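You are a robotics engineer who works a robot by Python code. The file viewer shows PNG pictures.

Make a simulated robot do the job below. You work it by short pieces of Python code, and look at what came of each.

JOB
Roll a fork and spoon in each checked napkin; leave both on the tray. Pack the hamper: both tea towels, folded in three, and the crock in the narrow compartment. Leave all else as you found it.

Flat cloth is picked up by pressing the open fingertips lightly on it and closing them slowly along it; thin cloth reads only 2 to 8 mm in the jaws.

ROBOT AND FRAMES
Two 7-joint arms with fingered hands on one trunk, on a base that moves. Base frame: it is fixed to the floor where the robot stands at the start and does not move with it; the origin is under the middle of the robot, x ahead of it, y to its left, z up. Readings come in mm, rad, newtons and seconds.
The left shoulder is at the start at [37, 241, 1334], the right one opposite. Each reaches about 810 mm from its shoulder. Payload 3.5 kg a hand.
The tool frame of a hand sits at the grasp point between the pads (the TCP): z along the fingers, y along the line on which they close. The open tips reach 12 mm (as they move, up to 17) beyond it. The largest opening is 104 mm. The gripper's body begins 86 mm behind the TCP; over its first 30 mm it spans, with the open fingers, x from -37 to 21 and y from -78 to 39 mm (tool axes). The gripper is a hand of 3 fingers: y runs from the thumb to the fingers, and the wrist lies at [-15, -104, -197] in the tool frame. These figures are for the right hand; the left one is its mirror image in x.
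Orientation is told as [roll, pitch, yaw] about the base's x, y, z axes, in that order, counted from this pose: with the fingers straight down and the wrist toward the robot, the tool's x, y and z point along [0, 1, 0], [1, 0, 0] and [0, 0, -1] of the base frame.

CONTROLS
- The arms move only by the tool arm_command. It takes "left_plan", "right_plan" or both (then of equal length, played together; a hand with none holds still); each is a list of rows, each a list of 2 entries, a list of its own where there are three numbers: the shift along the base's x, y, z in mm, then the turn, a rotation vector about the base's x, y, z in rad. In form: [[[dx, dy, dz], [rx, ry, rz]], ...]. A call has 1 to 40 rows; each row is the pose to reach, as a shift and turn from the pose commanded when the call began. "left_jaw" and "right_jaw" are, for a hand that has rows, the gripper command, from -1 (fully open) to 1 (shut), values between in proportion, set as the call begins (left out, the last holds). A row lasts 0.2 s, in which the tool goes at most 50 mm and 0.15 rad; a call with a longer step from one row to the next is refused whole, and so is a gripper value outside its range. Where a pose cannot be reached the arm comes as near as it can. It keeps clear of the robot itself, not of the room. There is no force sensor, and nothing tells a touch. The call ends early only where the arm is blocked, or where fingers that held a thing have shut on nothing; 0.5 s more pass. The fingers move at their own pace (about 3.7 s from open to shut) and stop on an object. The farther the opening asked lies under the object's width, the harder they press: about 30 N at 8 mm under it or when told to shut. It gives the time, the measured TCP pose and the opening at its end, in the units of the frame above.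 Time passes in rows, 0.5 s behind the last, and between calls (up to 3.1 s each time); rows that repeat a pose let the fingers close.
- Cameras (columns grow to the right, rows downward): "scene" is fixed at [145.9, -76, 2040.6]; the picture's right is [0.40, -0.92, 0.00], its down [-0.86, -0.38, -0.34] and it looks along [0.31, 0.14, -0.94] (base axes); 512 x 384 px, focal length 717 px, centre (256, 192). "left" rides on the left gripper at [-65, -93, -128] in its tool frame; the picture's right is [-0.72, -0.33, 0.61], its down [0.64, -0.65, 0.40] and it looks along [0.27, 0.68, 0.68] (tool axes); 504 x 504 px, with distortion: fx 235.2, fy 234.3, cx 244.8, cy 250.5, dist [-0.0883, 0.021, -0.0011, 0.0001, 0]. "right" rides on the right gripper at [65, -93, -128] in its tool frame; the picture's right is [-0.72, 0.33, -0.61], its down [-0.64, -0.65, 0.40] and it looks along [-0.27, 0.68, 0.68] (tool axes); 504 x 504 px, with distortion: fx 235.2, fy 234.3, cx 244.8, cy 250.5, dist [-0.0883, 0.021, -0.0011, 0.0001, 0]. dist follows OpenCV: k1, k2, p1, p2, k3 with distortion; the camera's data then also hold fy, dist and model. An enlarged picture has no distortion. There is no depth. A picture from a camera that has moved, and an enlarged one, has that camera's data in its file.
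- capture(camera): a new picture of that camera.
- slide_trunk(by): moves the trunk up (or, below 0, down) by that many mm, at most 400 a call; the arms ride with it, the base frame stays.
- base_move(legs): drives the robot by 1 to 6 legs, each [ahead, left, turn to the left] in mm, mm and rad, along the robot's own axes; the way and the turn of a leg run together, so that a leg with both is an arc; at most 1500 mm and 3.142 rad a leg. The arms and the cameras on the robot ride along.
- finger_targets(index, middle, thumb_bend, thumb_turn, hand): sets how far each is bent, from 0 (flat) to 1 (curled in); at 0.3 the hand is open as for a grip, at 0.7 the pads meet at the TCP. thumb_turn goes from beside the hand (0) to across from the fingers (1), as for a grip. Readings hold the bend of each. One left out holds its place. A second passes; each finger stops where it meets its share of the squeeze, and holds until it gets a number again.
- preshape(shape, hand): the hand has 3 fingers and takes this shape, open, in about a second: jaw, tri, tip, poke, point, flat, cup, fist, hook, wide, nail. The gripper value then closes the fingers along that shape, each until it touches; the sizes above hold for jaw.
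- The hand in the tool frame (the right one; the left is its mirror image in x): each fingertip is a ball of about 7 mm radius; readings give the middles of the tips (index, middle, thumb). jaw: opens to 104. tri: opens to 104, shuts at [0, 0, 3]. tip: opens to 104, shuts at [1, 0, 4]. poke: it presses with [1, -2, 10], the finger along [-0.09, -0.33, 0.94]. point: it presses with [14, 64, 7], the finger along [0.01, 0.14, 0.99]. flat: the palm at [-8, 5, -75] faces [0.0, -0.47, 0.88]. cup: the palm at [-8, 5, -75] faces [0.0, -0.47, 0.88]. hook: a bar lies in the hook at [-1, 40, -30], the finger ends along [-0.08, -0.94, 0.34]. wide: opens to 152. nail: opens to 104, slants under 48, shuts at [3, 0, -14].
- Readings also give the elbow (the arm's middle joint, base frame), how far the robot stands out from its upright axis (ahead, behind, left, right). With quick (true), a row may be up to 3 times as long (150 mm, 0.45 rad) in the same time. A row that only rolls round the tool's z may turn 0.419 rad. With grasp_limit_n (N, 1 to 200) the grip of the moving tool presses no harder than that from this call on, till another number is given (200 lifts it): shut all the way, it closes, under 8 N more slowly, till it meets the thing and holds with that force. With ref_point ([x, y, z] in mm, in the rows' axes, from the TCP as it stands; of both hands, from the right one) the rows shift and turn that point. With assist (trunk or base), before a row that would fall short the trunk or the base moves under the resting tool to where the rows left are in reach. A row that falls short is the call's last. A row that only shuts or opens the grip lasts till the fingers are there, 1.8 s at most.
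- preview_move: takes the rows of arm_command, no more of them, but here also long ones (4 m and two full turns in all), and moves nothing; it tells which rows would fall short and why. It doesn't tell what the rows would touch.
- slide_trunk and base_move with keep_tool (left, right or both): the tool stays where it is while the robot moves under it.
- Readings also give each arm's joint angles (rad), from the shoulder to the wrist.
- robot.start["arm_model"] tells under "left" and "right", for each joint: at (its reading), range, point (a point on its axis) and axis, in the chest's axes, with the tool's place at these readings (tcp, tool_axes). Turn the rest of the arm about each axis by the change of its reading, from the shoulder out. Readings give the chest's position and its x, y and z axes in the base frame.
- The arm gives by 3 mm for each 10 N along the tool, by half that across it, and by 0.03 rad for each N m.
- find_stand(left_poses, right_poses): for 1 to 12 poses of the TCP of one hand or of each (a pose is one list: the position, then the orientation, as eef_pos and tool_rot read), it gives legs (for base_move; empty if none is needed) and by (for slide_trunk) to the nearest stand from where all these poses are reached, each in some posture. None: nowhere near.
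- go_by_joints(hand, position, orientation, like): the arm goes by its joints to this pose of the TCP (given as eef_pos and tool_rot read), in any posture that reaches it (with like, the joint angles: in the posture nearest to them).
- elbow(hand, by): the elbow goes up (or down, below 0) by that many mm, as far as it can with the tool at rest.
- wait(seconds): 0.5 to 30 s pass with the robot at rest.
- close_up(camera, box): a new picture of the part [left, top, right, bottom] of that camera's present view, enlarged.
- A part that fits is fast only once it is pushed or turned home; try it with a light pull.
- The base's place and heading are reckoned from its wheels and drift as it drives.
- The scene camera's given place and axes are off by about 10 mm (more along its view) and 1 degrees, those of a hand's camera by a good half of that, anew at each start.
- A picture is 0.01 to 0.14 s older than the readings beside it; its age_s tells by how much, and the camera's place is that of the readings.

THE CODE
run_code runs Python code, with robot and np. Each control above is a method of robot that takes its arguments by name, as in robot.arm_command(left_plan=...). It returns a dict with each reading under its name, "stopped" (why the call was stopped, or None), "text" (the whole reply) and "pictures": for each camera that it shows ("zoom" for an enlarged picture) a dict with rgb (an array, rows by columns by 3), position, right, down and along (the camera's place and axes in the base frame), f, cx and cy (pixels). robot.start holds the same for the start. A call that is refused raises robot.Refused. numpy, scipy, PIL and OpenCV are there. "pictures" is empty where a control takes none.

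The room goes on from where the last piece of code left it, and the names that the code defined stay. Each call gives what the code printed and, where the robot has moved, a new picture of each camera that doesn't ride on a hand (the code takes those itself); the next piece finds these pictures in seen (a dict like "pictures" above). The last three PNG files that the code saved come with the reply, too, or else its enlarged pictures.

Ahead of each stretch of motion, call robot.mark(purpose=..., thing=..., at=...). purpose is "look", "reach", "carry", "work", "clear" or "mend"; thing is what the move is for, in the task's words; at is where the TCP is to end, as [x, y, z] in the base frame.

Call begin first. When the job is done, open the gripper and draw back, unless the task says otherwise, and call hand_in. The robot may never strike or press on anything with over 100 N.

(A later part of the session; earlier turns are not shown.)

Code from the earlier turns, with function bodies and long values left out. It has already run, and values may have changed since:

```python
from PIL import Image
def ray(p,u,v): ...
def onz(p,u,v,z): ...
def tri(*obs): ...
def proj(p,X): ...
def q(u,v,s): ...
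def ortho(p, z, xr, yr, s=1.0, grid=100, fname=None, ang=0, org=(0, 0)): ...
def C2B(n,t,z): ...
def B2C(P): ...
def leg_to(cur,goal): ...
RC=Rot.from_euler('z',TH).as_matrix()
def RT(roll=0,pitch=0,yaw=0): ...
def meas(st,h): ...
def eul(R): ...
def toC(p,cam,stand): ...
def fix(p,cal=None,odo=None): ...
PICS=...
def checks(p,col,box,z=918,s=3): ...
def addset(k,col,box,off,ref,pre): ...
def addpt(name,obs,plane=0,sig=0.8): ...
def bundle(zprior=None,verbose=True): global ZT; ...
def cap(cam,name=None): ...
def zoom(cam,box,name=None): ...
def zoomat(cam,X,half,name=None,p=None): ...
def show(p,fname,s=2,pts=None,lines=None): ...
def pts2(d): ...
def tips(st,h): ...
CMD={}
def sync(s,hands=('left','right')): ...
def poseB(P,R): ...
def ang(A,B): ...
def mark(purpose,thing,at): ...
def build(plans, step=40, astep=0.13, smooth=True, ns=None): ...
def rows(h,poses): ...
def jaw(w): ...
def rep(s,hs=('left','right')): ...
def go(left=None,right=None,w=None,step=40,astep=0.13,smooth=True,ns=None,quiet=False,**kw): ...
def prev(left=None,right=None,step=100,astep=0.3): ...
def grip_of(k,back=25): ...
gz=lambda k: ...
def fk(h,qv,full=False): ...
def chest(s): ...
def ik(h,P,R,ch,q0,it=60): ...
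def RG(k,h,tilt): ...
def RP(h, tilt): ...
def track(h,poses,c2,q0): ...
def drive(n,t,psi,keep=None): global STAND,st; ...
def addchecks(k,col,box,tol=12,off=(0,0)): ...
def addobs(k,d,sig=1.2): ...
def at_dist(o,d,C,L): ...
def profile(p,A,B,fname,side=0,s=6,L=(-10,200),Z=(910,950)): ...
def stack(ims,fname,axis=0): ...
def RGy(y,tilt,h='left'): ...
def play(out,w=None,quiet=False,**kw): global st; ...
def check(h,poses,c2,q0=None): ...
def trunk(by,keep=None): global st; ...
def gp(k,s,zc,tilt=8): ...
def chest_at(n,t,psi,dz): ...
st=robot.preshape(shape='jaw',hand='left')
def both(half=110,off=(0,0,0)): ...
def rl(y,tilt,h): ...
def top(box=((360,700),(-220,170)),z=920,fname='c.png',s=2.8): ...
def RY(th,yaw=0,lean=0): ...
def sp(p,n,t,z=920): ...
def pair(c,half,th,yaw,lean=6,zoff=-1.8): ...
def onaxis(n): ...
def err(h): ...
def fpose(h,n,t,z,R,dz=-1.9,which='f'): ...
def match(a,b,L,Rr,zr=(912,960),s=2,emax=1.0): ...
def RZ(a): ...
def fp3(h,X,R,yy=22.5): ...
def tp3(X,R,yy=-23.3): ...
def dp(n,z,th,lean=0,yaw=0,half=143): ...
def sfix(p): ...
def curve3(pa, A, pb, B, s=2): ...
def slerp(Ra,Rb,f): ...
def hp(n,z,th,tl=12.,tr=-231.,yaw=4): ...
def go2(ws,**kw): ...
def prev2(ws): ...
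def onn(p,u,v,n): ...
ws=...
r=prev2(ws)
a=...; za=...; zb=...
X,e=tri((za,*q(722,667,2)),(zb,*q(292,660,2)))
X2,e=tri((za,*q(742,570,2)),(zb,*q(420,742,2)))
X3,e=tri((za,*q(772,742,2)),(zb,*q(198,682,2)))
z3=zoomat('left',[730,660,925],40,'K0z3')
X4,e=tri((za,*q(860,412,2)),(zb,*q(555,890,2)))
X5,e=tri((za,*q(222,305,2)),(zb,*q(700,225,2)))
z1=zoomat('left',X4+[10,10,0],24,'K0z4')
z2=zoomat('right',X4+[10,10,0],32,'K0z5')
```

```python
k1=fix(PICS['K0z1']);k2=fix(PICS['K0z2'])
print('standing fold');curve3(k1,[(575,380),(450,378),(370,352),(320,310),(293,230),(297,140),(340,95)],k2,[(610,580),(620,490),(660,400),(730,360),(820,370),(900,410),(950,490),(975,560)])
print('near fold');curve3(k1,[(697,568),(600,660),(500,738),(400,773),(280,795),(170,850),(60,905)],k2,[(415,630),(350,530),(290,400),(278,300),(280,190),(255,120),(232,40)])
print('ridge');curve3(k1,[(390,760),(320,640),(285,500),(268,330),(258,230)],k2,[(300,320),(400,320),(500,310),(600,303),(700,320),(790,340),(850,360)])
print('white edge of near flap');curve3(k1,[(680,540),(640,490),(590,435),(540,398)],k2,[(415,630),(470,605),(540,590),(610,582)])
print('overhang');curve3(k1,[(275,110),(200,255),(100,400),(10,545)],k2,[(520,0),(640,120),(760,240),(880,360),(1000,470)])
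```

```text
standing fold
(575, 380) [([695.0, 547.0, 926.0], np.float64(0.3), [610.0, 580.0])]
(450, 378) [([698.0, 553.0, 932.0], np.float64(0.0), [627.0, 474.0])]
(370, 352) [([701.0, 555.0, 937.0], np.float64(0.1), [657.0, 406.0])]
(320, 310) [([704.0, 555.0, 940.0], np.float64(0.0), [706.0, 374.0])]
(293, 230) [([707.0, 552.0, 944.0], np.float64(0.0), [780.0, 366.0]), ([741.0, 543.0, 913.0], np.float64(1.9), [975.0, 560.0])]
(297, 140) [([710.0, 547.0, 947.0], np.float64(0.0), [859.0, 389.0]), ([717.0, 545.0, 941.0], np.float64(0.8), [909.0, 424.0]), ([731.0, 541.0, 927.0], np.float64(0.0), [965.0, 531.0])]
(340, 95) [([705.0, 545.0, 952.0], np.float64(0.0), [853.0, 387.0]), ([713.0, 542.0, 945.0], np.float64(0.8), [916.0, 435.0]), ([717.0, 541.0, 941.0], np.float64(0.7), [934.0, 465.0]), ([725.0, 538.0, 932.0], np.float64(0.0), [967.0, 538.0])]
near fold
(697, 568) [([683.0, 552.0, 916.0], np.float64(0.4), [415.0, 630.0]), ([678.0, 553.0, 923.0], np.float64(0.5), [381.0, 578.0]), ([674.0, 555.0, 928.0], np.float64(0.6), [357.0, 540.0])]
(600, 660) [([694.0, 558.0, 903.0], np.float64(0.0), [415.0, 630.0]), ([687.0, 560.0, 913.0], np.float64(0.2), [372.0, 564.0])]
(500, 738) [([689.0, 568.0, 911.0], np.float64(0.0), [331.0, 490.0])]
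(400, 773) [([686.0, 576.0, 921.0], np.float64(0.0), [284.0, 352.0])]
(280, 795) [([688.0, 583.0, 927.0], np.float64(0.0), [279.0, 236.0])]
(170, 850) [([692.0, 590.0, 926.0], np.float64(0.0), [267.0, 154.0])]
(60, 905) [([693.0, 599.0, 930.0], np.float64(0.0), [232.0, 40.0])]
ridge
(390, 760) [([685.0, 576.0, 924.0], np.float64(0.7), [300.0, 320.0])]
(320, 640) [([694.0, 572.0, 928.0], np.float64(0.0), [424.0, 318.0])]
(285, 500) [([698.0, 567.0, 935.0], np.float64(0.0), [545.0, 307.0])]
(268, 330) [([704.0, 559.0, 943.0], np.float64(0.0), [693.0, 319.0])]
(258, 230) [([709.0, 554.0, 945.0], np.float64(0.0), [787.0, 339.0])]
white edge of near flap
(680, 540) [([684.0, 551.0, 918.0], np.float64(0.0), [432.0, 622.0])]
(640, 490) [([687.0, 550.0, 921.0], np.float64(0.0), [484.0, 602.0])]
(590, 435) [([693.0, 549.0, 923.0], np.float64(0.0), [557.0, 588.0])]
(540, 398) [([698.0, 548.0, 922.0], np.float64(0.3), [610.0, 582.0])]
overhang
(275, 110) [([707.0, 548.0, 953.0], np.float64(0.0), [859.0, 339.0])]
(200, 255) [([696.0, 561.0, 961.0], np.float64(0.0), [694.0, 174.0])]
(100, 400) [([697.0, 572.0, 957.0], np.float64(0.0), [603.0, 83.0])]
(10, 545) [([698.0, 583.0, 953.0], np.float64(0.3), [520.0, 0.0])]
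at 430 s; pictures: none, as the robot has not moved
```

```python
k4=fix(PICS['K0z4']);k5=fix(PICS['K0z5'])
print(tri((k4,*q(330,237,2)),(k5,*q(720,488,2))))
print('white');curve3(k4,[(708,490),(660,590),(590,660),(500,710),(430,728)],k5,[(515,645),(450,615),(390,545),(362,480),(360,430)])
print('far');curve3(k4,[(650,410),(560,342),(450,287),(330,237),(240,245),(150,222),(95,210)],k5,[(515,645),(580,580),(660,512),(720,488),(800,490),(900,430),(1000,380)])
print('stripe');curve3(k4,[(0,612),(40,570),(58,520),(50,480)],k5,[(450,0),(500,50),(560,90),(590,130),(660,190)])
```

```text
(array([744.174, 492.093, 932.772]), [3.3, 3.3])
white
(708, 490) [([716.0, 493.0, 920.0], np.float64(0.0), [470.0, 624.0]), ([711.0, 496.0, 925.0], np.float64(0.5), [436.0, 598.0]), ([706.0, 498.0, 930.0], np.float64(0.6), [409.0, 567.0]), ([697.0, 503.0, 941.0], np.float64(0.0), [364.0, 484.0])]
(660, 590) [([722.0, 497.0, 911.0], np.float64(0.6), [450.0, 615.0]), ([718.0, 499.0, 915.0], np.float64(0.5), [429.0, 591.0]), ([711.0, 502.0, 923.0], np.float64(0.3), [390.0, 545.0])]
(590, 660) [([731.0, 499.0, 901.0], np.float64(0.4), [446.0, 610.0]), ([723.0, 503.0, 910.0], np.float64(0.2), [407.0, 564.0]), ([719.0, 505.0, 914.0], np.float64(0.2), [388.0, 541.0])]
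(500, 710) [([749.0, 499.0, 885.0], np.float64(0.0), [484.0, 631.0]), ([738.0, 503.0, 895.0], np.float64(0.9), [429.0, 591.0]), ([733.0, 506.0, 901.0], np.float64(1.0), [404.0, 562.0]), ([720.0, 511.0, 916.0], np.float64(0.0), [362.0, 470.0])]
(430, 728) [([762.0, 499.0, 874.0], np.float64(0.7), [515.0, 645.0]), ([724.0, 515.0, 915.0], np.float64(0.5), [360.0, 433.0])]
far
(650, 410) [([723.0, 490.0, 923.0], np.float64(0.1), [551.0, 609.0])]
(560, 342) [([727.0, 491.0, 929.0], np.float64(0.1), [616.0, 550.0])]
(450, 287) [([736.0, 492.0, 933.0], np.float64(0.0), [695.0, 498.0])]
(330, 237) [([754.0, 489.0, 928.0], np.float64(0.1), [803.0, 488.0])]
(240, 245) [([765.0, 490.0, 925.0], np.float64(0.1), [845.0, 463.0])]
(150, 222) [([775.0, 490.0, 925.0], np.float64(0.1), [900.0, 430.0])]
(95, 210) [([782.0, 491.0, 924.0], np.float64(0.1), [934.0, 413.0])]
stripe
(0, 612) [([723.0, 535.0, 956.0], np.float64(0.1), [450.0, 0.0]), ([743.0, 529.0, 940.0], np.float64(1.8), [567.0, 100.0]), ([746.0, 528.0, 938.0], np.float64(1.8), [579.0, 115.0])]
(40, 570) [([718.0, 533.0, 960.0], np.float64(0.2), [450.0, 0.0]), ([737.0, 527.0, 946.0], np.float64(1.8), [566.0, 98.0]), ([741.0, 525.0, 942.0], np.float64(1.9), [584.0, 122.0])]
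(58, 520) [([722.0, 529.0, 958.0], np.float64(0.0), [495.0, 45.0]), ([733.0, 525.0, 950.0], np.float64(1.1), [566.0, 98.0]), ([735.0, 524.0, 948.0], np.float64(1.1), [578.0, 113.0]), ([738.0, 523.0, 946.0], np.float64(1.1), [589.0, 129.0])]
(50, 480) [([730.0, 525.0, 954.0], np.float64(0.0), [560.0, 90.0]), ([732.0, 524.0, 952.0], np.float64(0.0), [570.0, 104.0]), ([734.0, 523.0, 950.0], np.float64(0.0), [582.0, 119.0])]
at 430 s; pictures: none, as the robot has not moved
```

```python
Rl=RY(0,0,-4);Rr=RY(0,0,85);r0=CMD['right']
Lw=[(np.array([690,560,1055.]),RY(-2)),(np.array([725,505,1010.]),Rl),(np.array([727,503,934.]),Rl)]
Rw=[(np.array([575,355,1085.]),slerp(r0[1],Rr,.6)),(np.array([572,345,1095.]),slerp(r0[1],Rr,.85)),(np.array([572,345,1098.]),Rr)]
r=prev(left=Lw,right=Rw)
if 'every row' in r['text']:
    mark('reach','yellow tea towel',Lw[-1][0])
    ok=go(left=Lw,right=Rw,step=[30,25,18],w={'left':50,'right':30})
    z1=zoomat('left',CMD['left'][0],75,'K1l');z2=zoomat('right',CMD['left'][0],60,'K1r');show(z1,'a.png');show(z2,'b.png')
    print(RC.T@np.array(st['right_elbow']),RC.T@np.array(st['left_elbow']))
```

```text
7 rows: every row is in reach
left fingertips at the last pose, as now bent (base frame): [[358.0, 824.0, 931.0], [349.0, 838.0, 929.0], [317.0, 804.0, 931.0]]
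right fingertips at the last pose, as now bent (base frame): [[309.0, 616.0, 1103.0], [309.0, 614.0, 1087.0], [272.0, 590.0, 1098.0]]
left [726.9 501.6 934.1] [-4.  -0.1 -0.1] err [-0.1 -1.4  0.1] w 49.7 tips [[-6.4, 31.3, 4.0], [10.7, 31.4, 4.4], [0.0, -33.5, 2.6]]
right [ 572.2  343.5 1097.6] [84.8  0.2  0. ] err [ 0.2 -1.5 -0.4] w 30.2 tips [[5.4, 23.1, 4.4], [-11.6, 21.8, 4.1], [0.3, -23.0, 2.7]]
[ 208.189  193.893 1006.   ] [ 429.189  728.828 1169.   ]
at 435 s; pictures: scene, a.png, b.png
```

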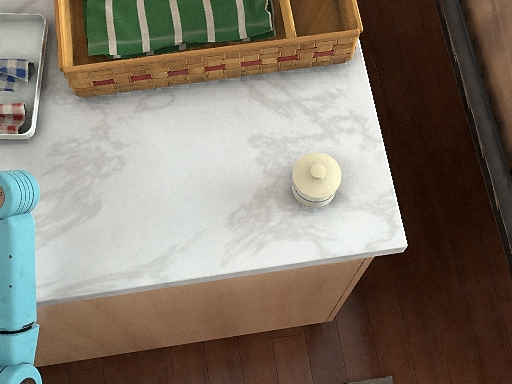

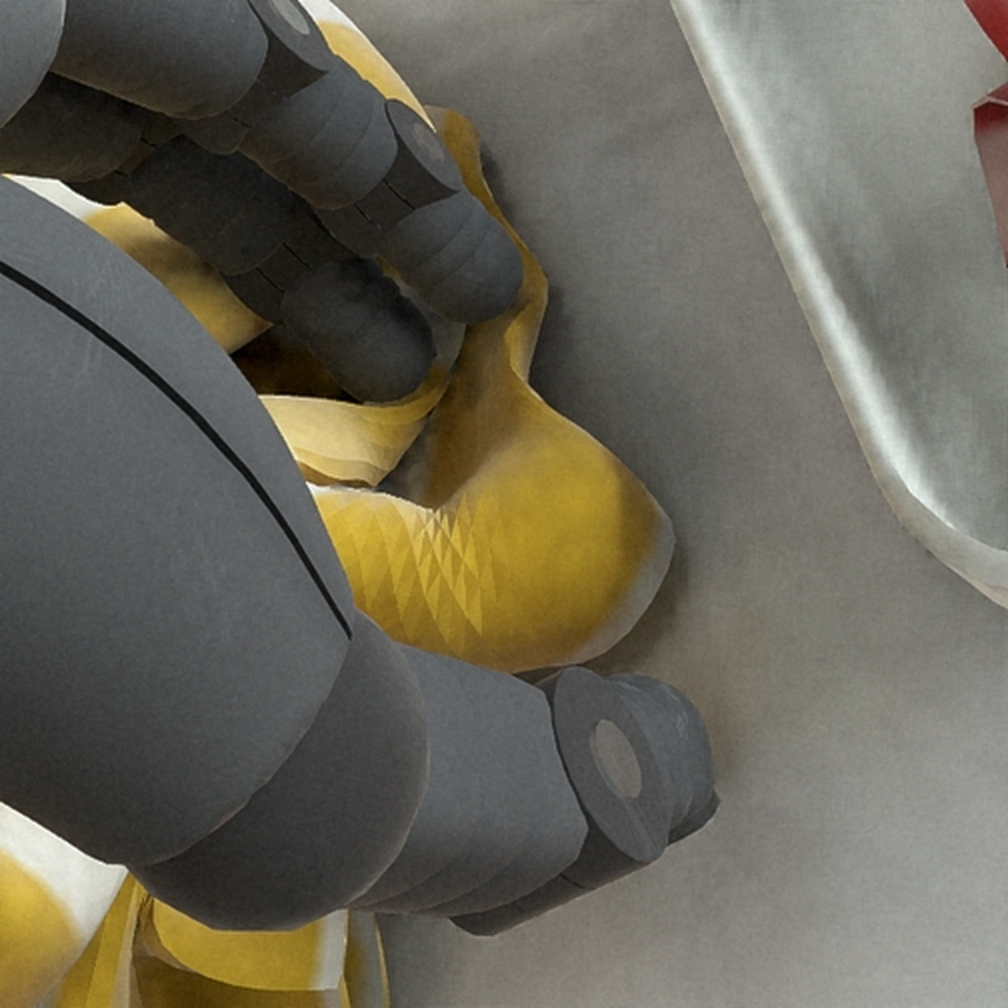

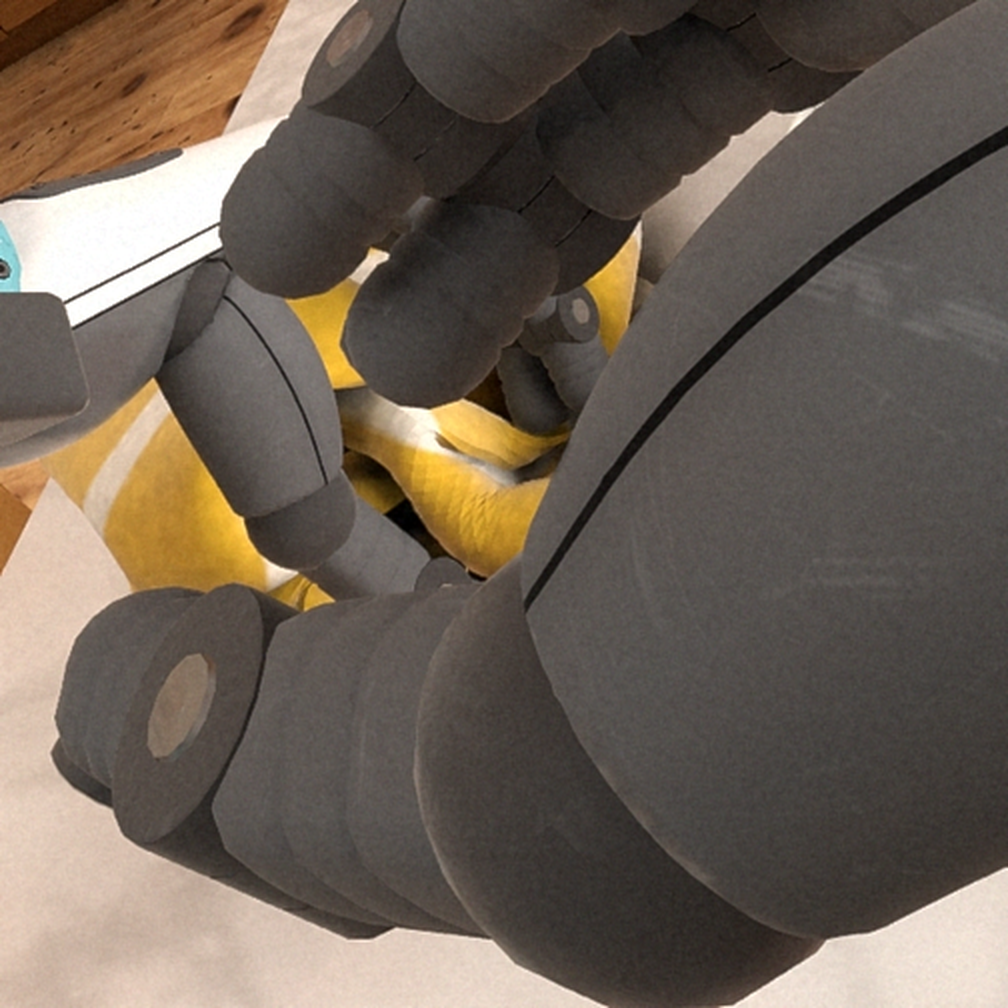

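```python
ok=go(left=[(np.array([725,500,934.]),Rl)],w=0,ns=[8],grasp_limit_n=9)
mark('carry','yellow tea towel: lift to hang free',[600,620,1515])
ok=go(left=[(np.array([718,520,1020.]),RY(-8))],step=20)
z1=zoomat('left',CMD['left'][0]+[0,0,-25],90,'K2l');show(z1,'a.png');b=cap('right','K2r');show(b,'b.png')
```

```text
left [724.9 498.3 934.2] [-3.9 -0.1 -0.1] err [-0.1 -1.7  0.2] w 0.0 tips [[-6.5, 0.7, 2.9], [10.1, 2.7, 4.6], [-0.7, -8.0, 3.3]]
left [ 717.8  518.7 1020.3] [ 0.2 -7.9  0. ] err [-0.2 -1.3  0.3] w 0.0 tips [[-6.5, 0.7, 2.9], [10.1, 2.7, 4.6], [-0.7, -8.0, 3.3]]
at 441 s; pictures: scene, a.png, b.png
```

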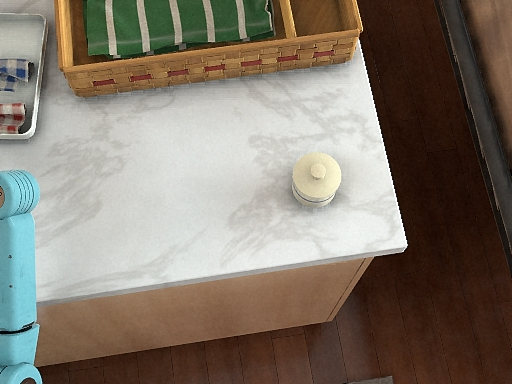

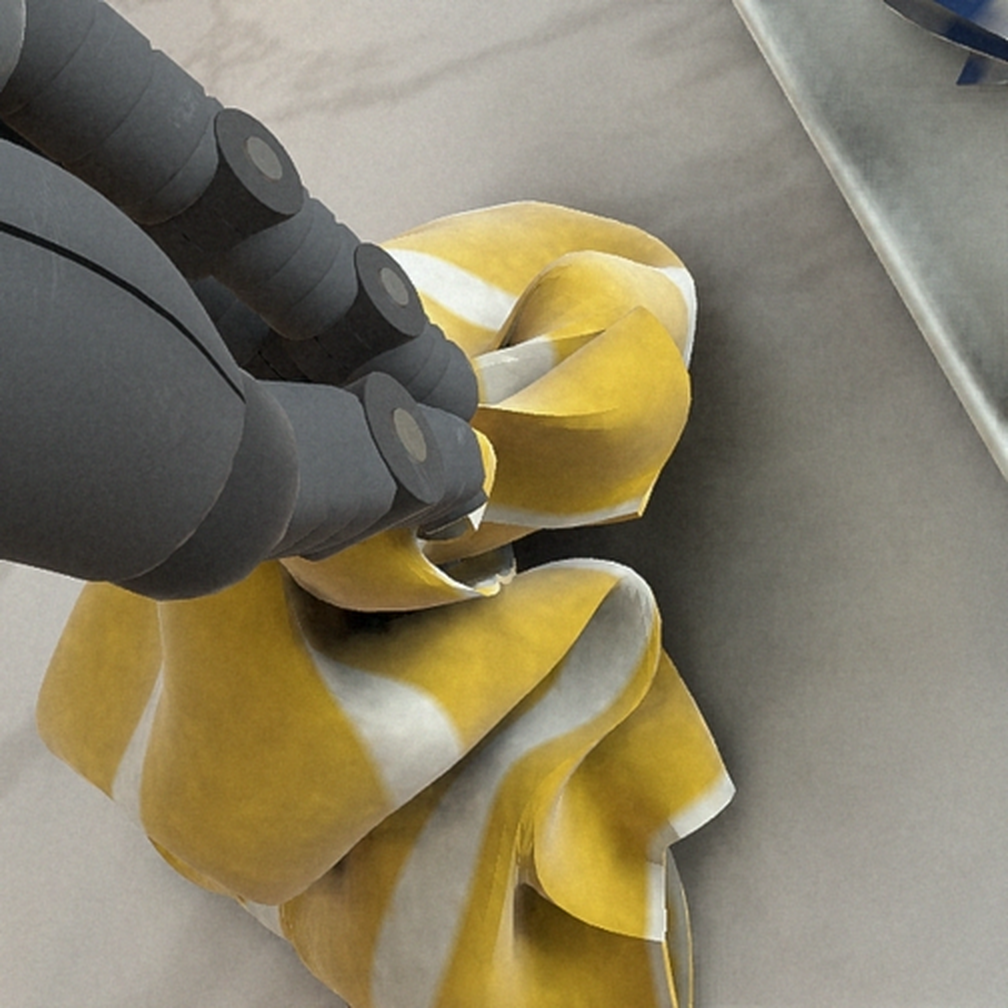

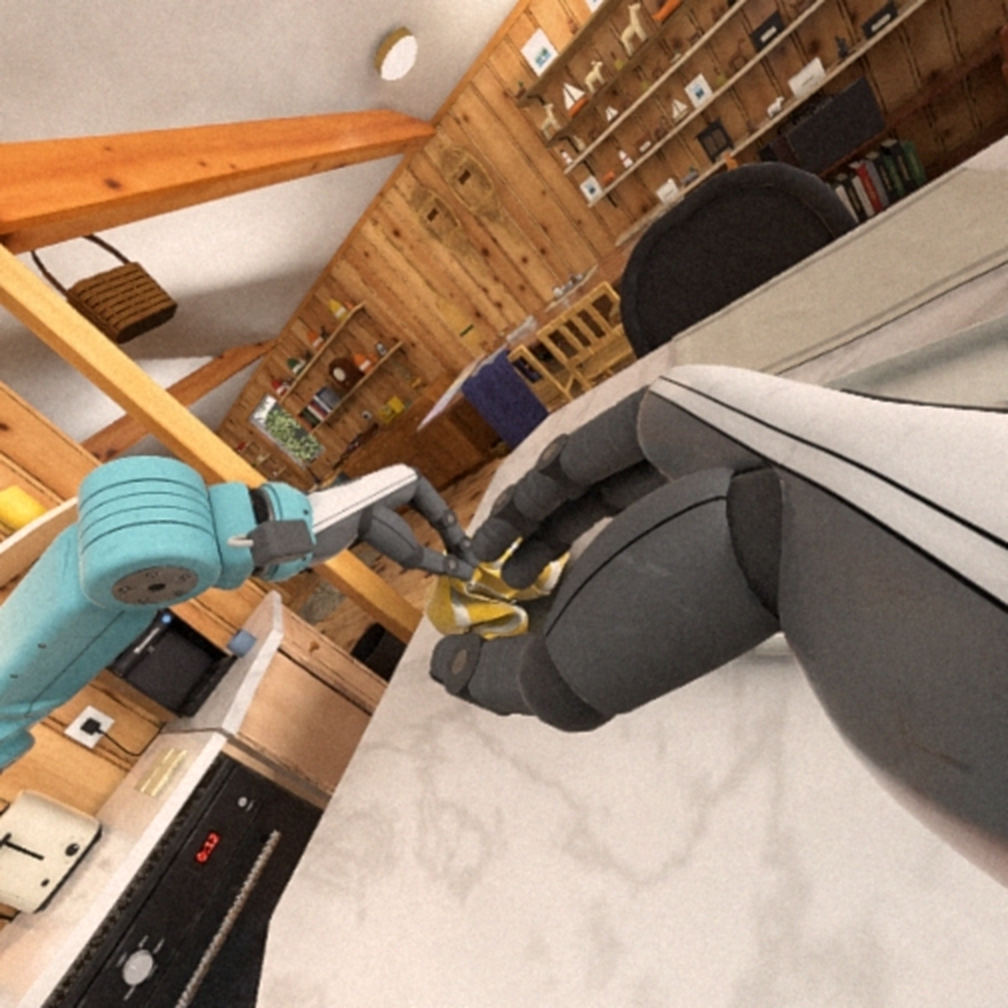

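```python
Lw=[(np.array([700,570,1200.]),RZ(-5)@RY(-28)),(np.array([640,590,1400.]),RZ(-10)@RY(-52)),(np.array([590,600,1510.]),RZ(-12)@RY(-62))]
r=prev(left=Lw)
if 'every row' in r['text']:
    ok=go(left=Lw,step=[35,35,28])
    b=cap('right','K3r');show(b,'b.png');a=cap('left','K3l');show(a,'a.png')
```

```text
7 rows: every row is in reach
left fingertips at the last pose, as now bent (base frame): [[174.0, 819.0, 1510.0], [170.0, 835.0, 1510.0], [169.0, 823.0, 1501.0]]
left [ 589.4  598.3 1510.3] [  0.6 -62.1 -12.4] err [-0.6 -1.7  0.3] w 0.0 tips [[-6.1, 2.1, 3.1], [11.3, 3.3, 5.9], [-1.4, -6.9, 4.0]]
at 446 s; pictures: scene, b.png, a.png
```

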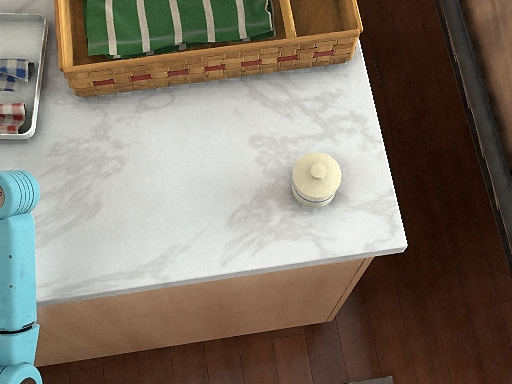

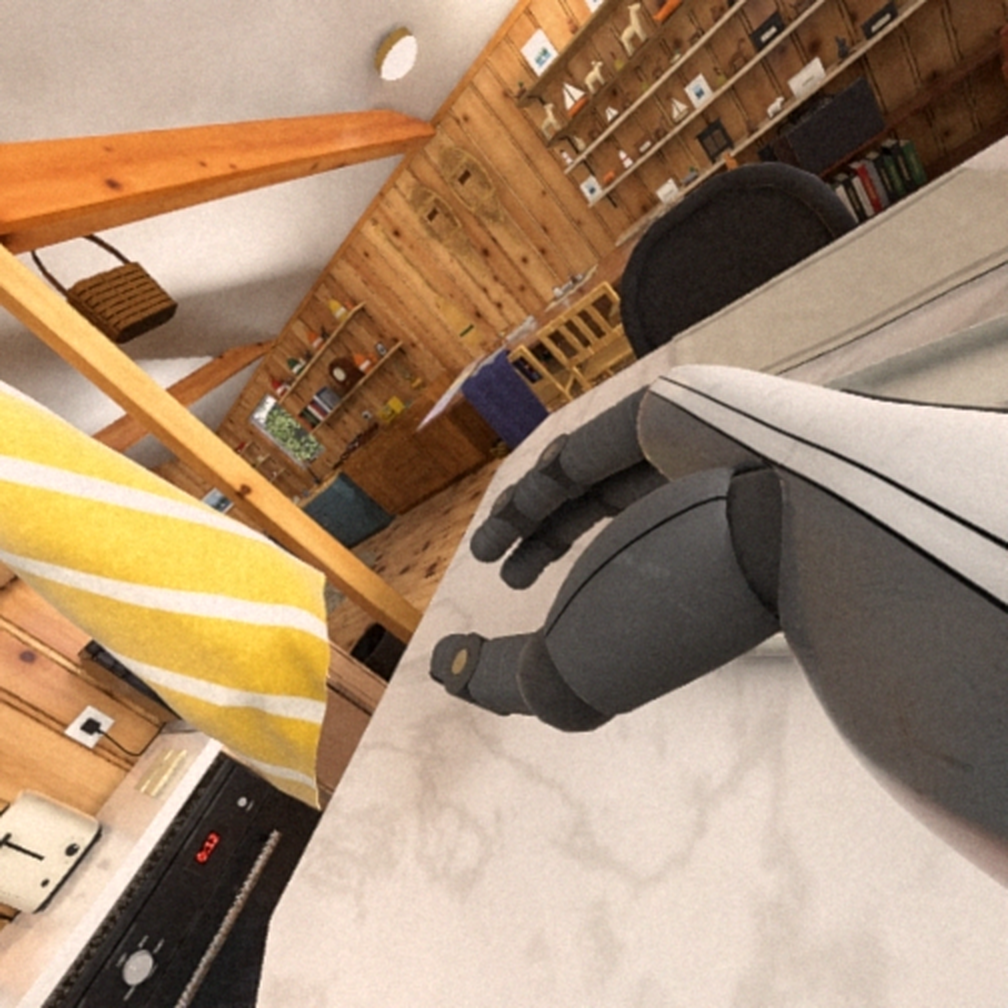

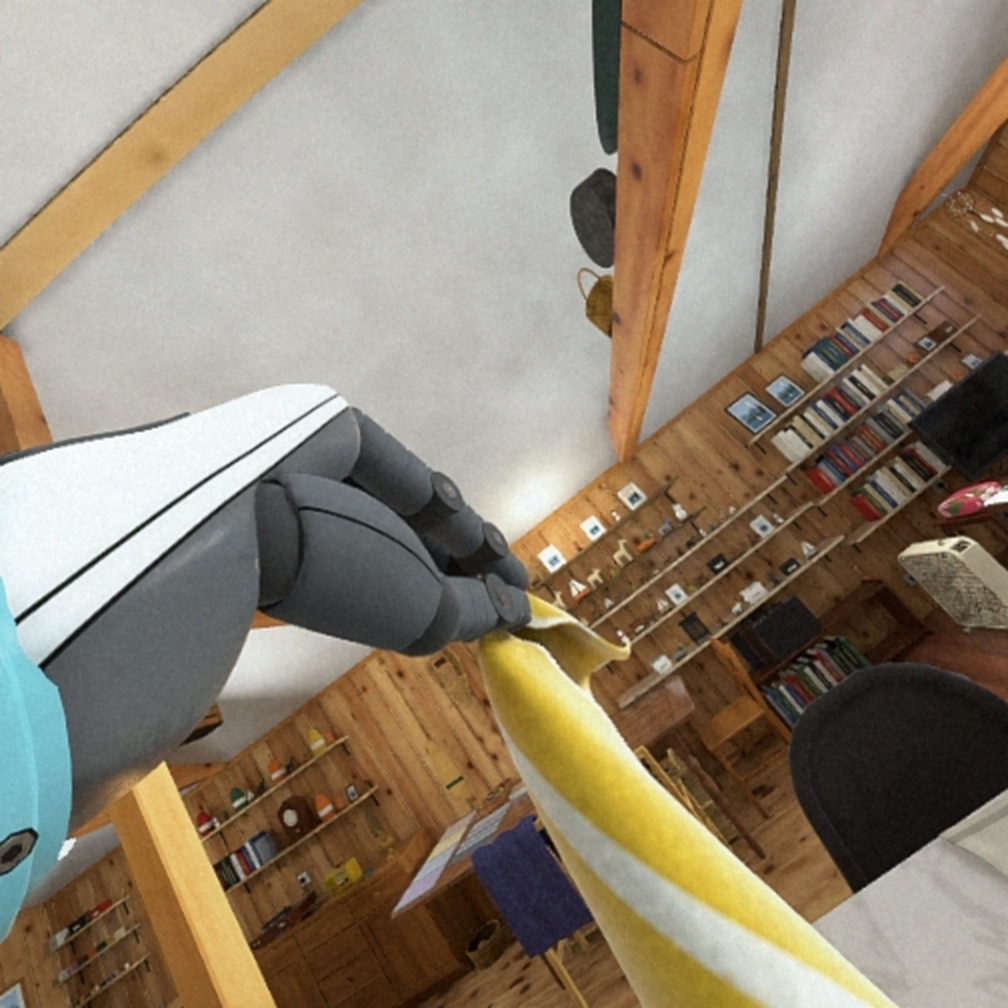

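```python
for i in range(3): b=cap('right','K4r')
show(b,'b.png');z2=zoom('right',[0,190,240,430],'K4zr');show(z2,'a.png')
z1=zoom('left',[220,270,400,450],'K4zl');show(z1,'c.png')
print(b['position'])
```

```text
[ 484.748  226.912 1171.066]
at 451 s; pictures: b.png, a.png, c.png
```

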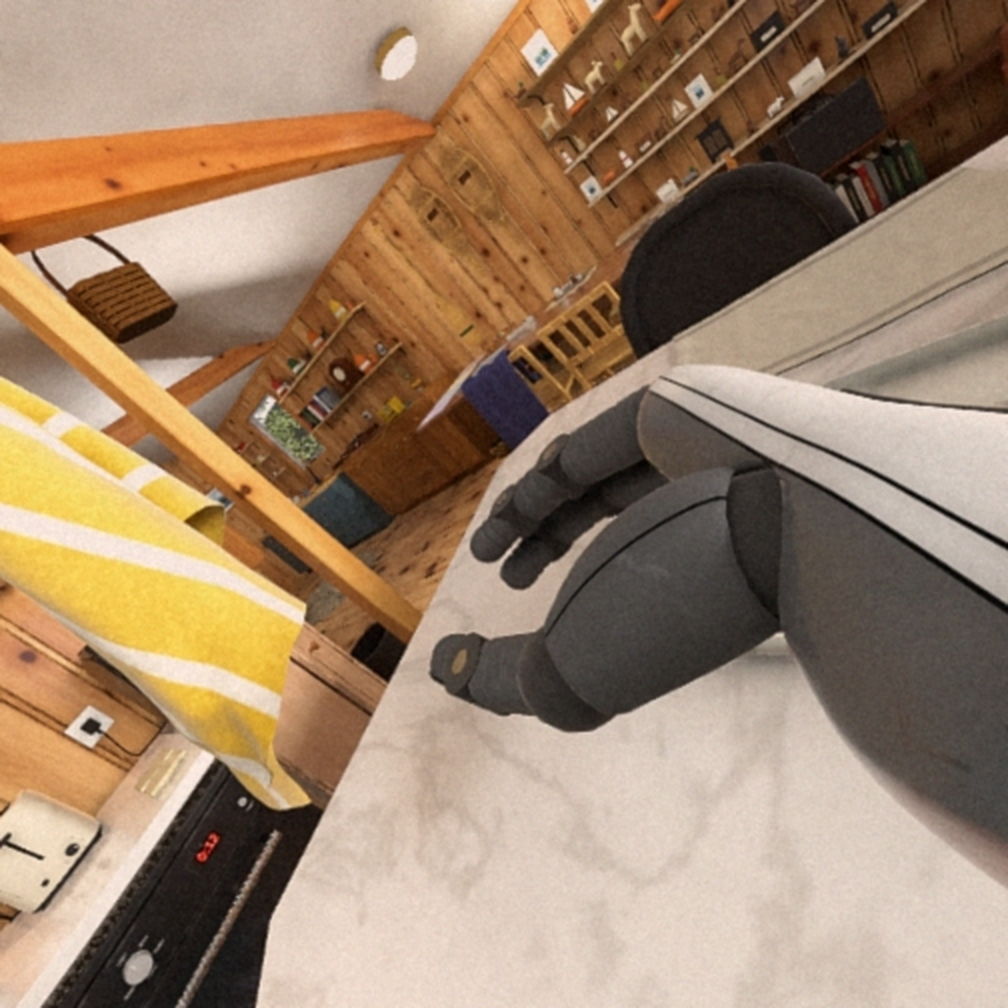

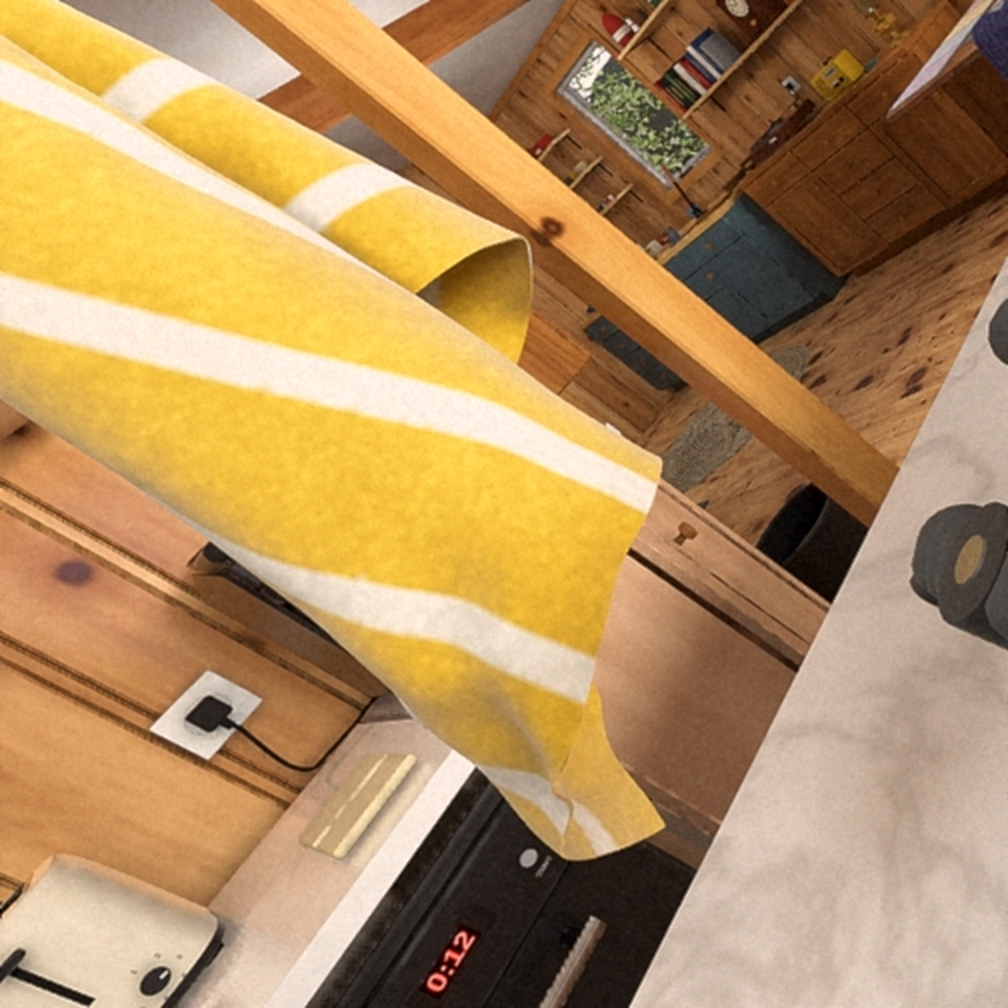

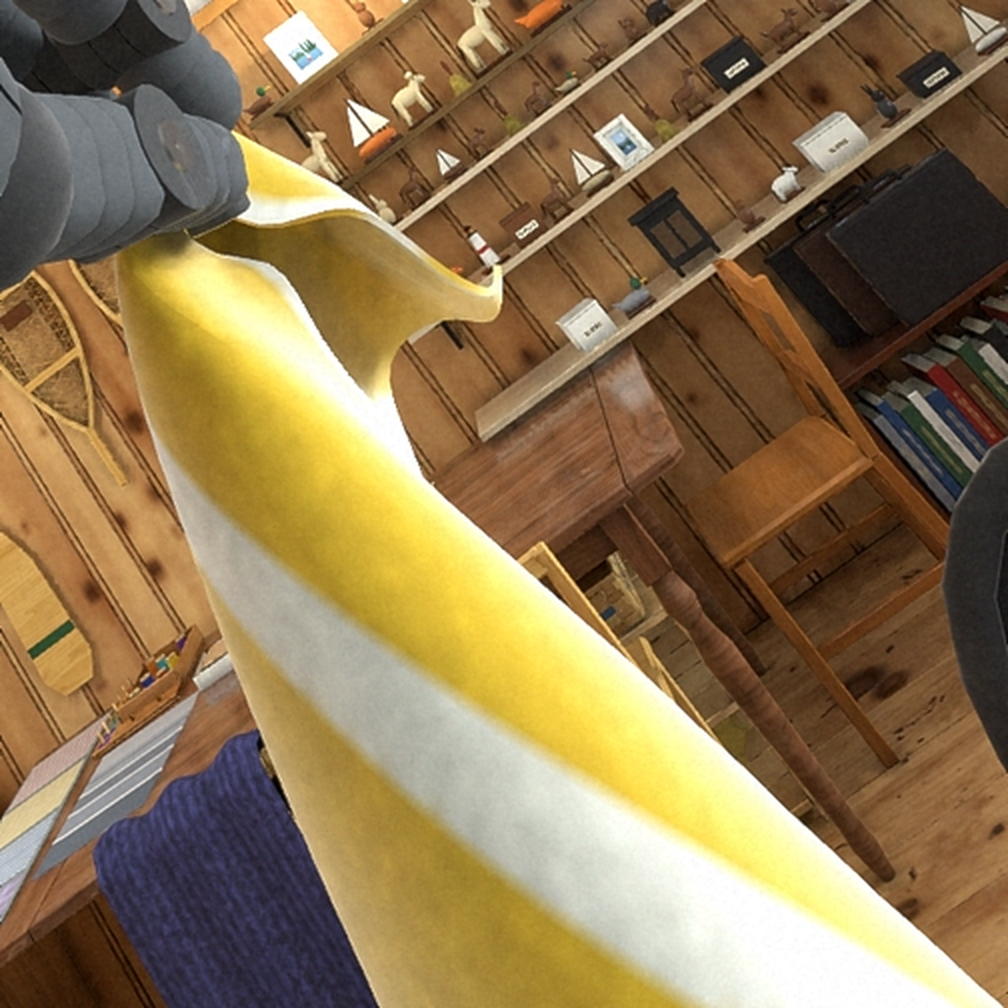

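```python
Z=[zoom('right',[90,320,190,420]) for i in range(3)]
z5=zoom('right',[90,320,190,420],'K5zr');show(z5,'a.png')
I=Image.new('RGB',(1512,504))
for i,z_ in enumerate(Z): I.paste(Image.fromarray(z_['rgb']),(504*i,0))
I.save('b.png')
z2=fix(PICS['K4zr'])
for uv in [(664,827),(565,858),(600,690),(660,460),(530,245)]:
    o,d=ray(z2,*q(*uv,2));print(uv,[(o+d*(tt-o[1])/d[1]).round(0).tolist() for tt in (560,600,640)])
```

```text
(664, 827) [[527.0, 560.0, 1026.0], [532.0, 600.0, 1008.0], [537.0, 640.0, 991.0]]
(565, 858) [[508.0, 560.0, 1049.0], [511.0, 600.0, 1035.0], [514.0, 640.0, 1020.0]]
(600, 690) [[550.0, 560.0, 1069.0], [557.0, 600.0, 1057.0], [565.0, 640.0, 1045.0]]
(660, 460) [[621.0, 560.0, 1098.0], [637.0, 600.0, 1089.0], [654.0, 640.0, 1081.0]]
(530, 245) [[655.0, 560.0, 1184.0], [676.0, 600.0, 1185.0], [696.0, 640.0, 1187.0]]
at 455 s; pictures: a.png, b.png
```

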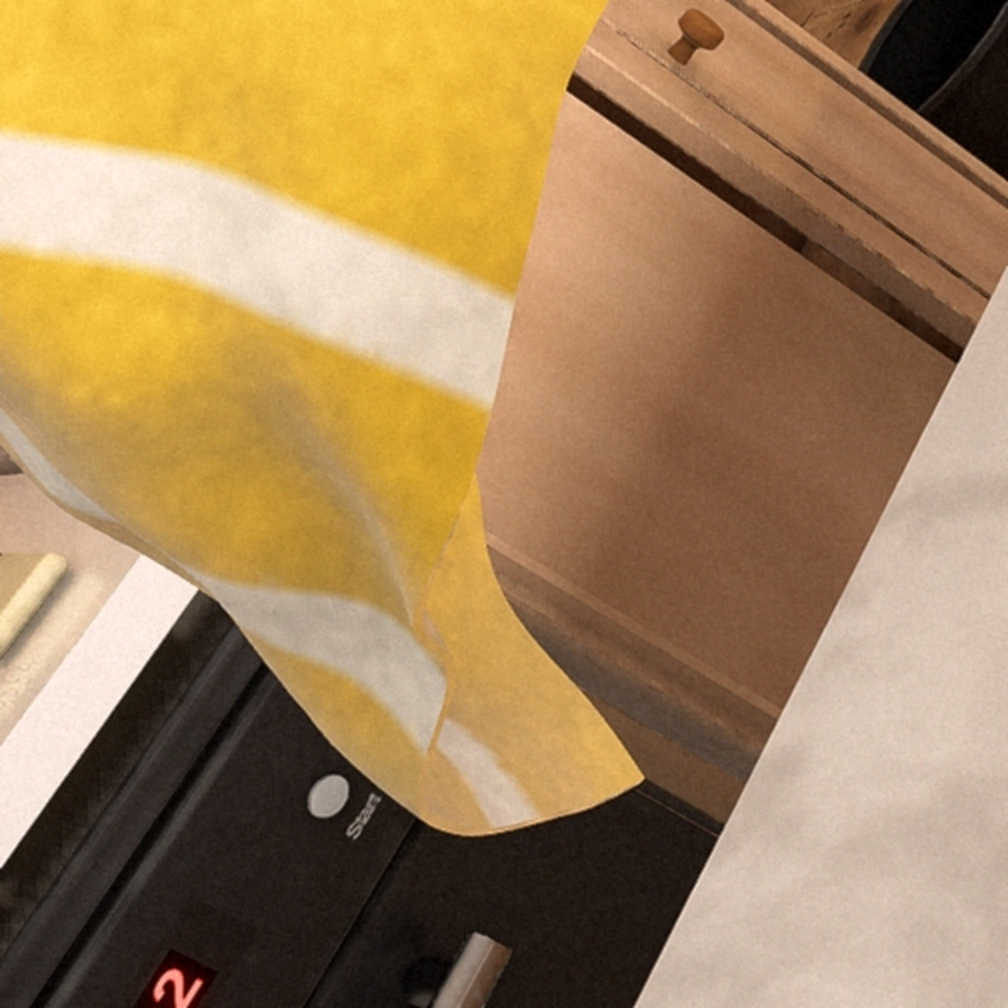

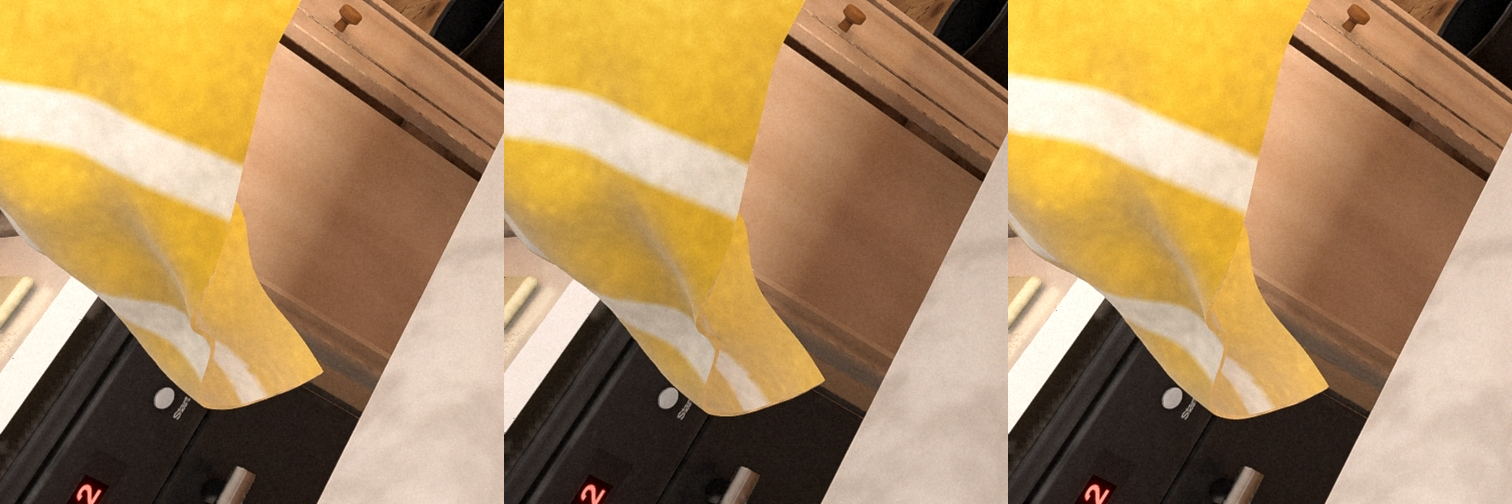

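```python
c2=chest(st)
Lp=(np.array([635,560,1600.]),RZ(-12)@RY(-68))
print(check('left',[Lp,(np.array([635,560,1620.]),RZ(-12)@RY(-70))],c2,st['left_joint angles']))
for pit in (0,15,25,35):
    R=RZ(-36)@RY(0,0,90+pit);P=np.array([578,585,1115.])
    r=ik('right',P,R,c2,st['right_joint angles'],150);print(pit,r[1].round(1),round(r[2],3),r[0].round(2),'elbow',r[3].round(0),'wrist',(P+R@[-15,-104,-197]).round(0))
print(st['right_joint angles'],st['left_joint angles'])
Rg=RZ(-36)@RY(0,0,112);Pg=np.array([578,585,1115.])
r=prev(left=[Lp,Lp],right=[(Pg-130*Rg[:,2]+[0,0,25],Rg),(Pg,Rg)])
```

```text
[(0, 1.7, -1.3, 1430), (0, 1.7, -1.3, 1436)]
0 0.1 0.0 [-0.14 -0.37 -0.48  2.05 -0.33 -0.41  1.44] elbow [ 122.  411. 1013.] wrist [ 378.  487. 1100.]
15 0.2 0.001 [-0.15 -0.37 -0.42  1.88  0.19 -0.02  1.1 ] elbow [ 120.  409. 1013.] wrist [ 384.  495. 1050.]
25 0.1 0.001 [ 0.09 -0.04 -0.73  1.73  1.21  0.48  0.49] elbow [185. 320. 989.] wrist [ 393.  507. 1018.]
35 29.1 0.246 [-0.06 -0.37 -0.39  1.57  2.83 -0.47 -1.54] elbow [ 147.  409. 1011.] wrist [404. 523. 990.]
[0.152, 0.298, 0.255, 1.873, 1.567, -1.162, 0.473] [2.009, 0.572, -1.096, 2.129, 0.52, -1.489, 1.218]
5 rows: right hand would fall short: row 3, 4, 5 (row 3: the arm would meet the robot's body; short by 16.0 mm and 0.087 rad; another posture of the arm reaches the last pose; with assist the robot looks for a place from which the rows are in reach)
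left fingertips at the last pose, as now bent (base frame): [[233.0, 810.0, 1601.0], [230.0, 827.0, 1601.0], [229.0, 814.0, 1592.0]]
right fingertips at the last pose, as now bent (base frame): [[189.0, 805.0, 1122.0], [189.0, 811.0, 1106.0], [144.0, 808.0, 1116.0]]
at 456 s; pictures: scene
```

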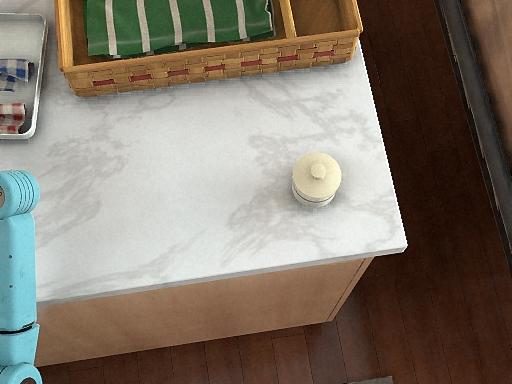

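```python
Lp=(np.array([680,470,1610.]),RZ(-8)@RY(-68))
for pit in (10,20,28):
  for yaw in (-25,-36):
    Rg=RZ(yaw)@RY(0,0,90+pit);Pg=np.array([625,492,1125.])
    print(pit,yaw,end=' ')
    r=robot.preview_move(left_plan=rows('left',build({'left':[Lp,Lp],'right':[(Pg-120*Rg[:,2]+[0,0,25],Rg),(Pg,Rg)]},60,.2,False)['left']),right_plan=rows('right',build({'left':[Lp,Lp],'right':[(Pg-120*Rg[:,2]+[0,0,25],Rg),(Pg,Rg)]},60,.2,False)['right']))
    print(r['text'].split('\n')[0]);k=ik('right',Pg,Rg,c2,st['right_joint angles'],150);print('   ',k[0].round(2),k[3].round(0),(Pg+Rg@[-15,-104,-197]).round(0))
```

```text
10 -25 every row is in reach
    [ 0.06 -0.26 -0.05  1.97  0.92 -0.57  0.61] [181. 368. 997.] [ 450.  362. 1076.]
10 -36 every row is in reach
    [-0.03 -0.37 -0.11  2.    0.67 -0.39  0.69] [ 156.  402. 1007.] [ 428.  398. 1076.]
20 -25 every row is in reach
    [ 0.05 -0.29 -0.03  1.85  1.38 -0.48  0.24] [178. 376. 999.] [ 455.  373. 1044.]
20 -36 every row is in reach
    [-0.01 -0.25 -0.19  1.88  1.38 -0.15  0.18] [161. 369. 997.] [ 435.  408. 1044.]
28 -25 every row is in reach
    [ 0.05 -0.37  0.03  1.75  1.71 -0.55 -0.07] [ 180.  398. 1007.] [ 460.  385. 1019.]
28 -36 right hand would fall short: row 6, 7 (row 6: the arm would meet the robot's body; short by 13.0 mm and 0.0 rad; another posture of the arm reaches the last pose; with assist the robot looks for a place from which the rows are in reach)
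    [-0.01 -0.37 -0.09  1.76  2.09 -0.32 -0.53] [ 163.  401. 1007.] [ 443.  418. 1019.]
at 456 s; pictures: scene
```

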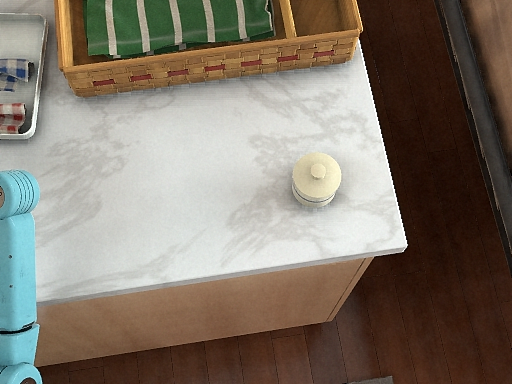

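```python
Lp=(np.array([670,485,1610.]),RZ(-6)@RY(-68));l0=CMD['left']
mark('carry','yellow tea towel: offer its corner to the right hand',Lp[0])
ok=go(left=[(l0[0]+(Lp[0]-l0[0])*.1,slerp(l0[1],Lp[1],.1)),(l0[0]+(Lp[0]-l0[0])*.9,slerp(l0[1],Lp[1],.9)),Lp],step=[9,22,9])
for i in range(4): b=cap('right','K6r')
show(b,'b.png')
```

```text
left [ 670.3  483.9 1610.8] [  0.5 -68.1  -6.4] err [ 0.3 -1.1  0.8] w 0.0 tips [[-6.1, 2.1, 3.1], [11.3, 3.3, 5.9], [-1.4, -6.9, 4.0]]
at 459 s; pictures: scene, b.png
```

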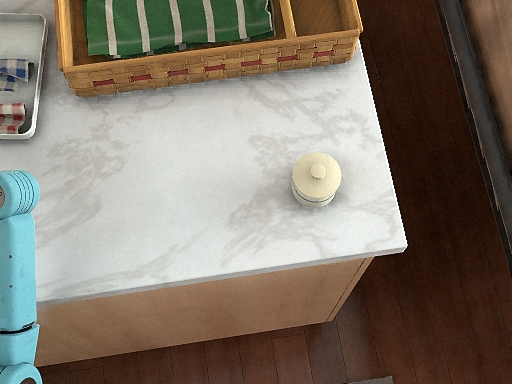

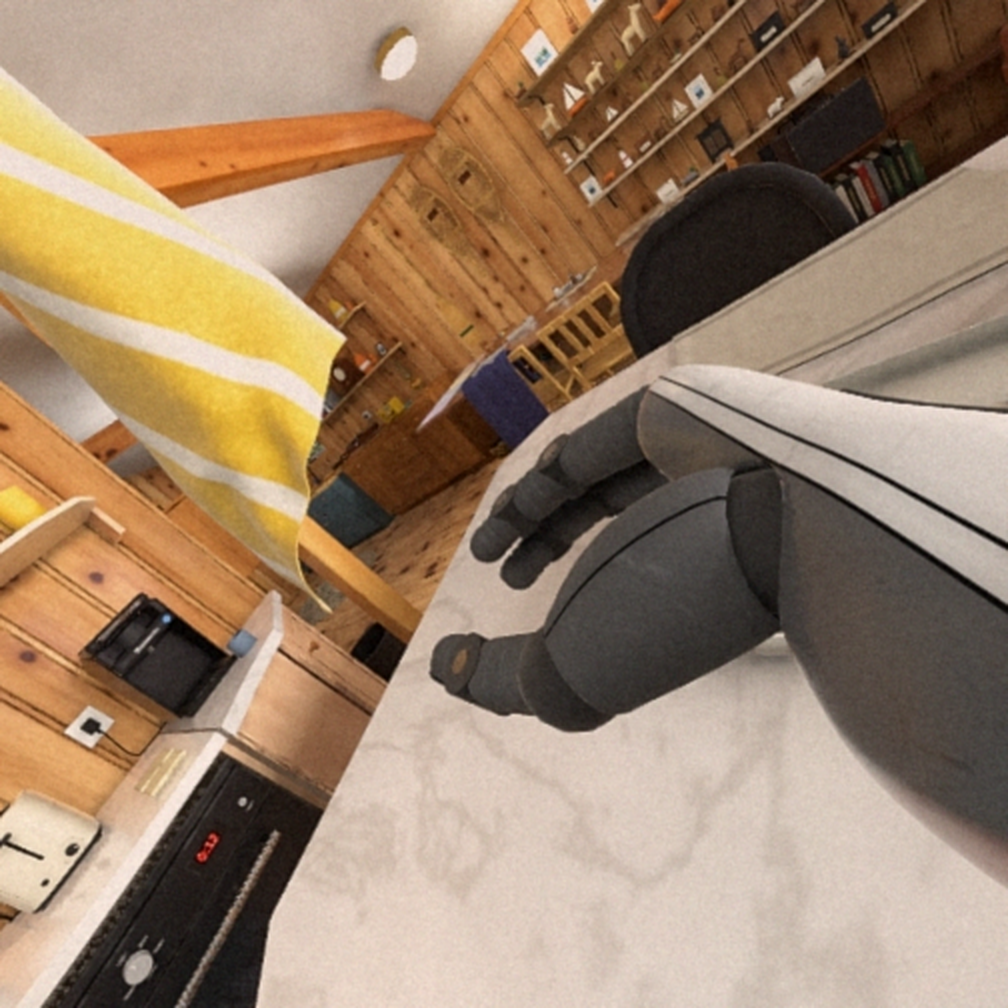

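```python
Z=[zoom('right',[90,210,210,330]) for i in range(6)]
I=Image.new('RGB',(1512,1008))
for i,z_ in enumerate(Z): I.paste(Image.fromarray(z_['rgb']),(504*(i%3),504*(i//3)))
I.save('b.png')
```

```text
at 461 s; pictures: b.png
```

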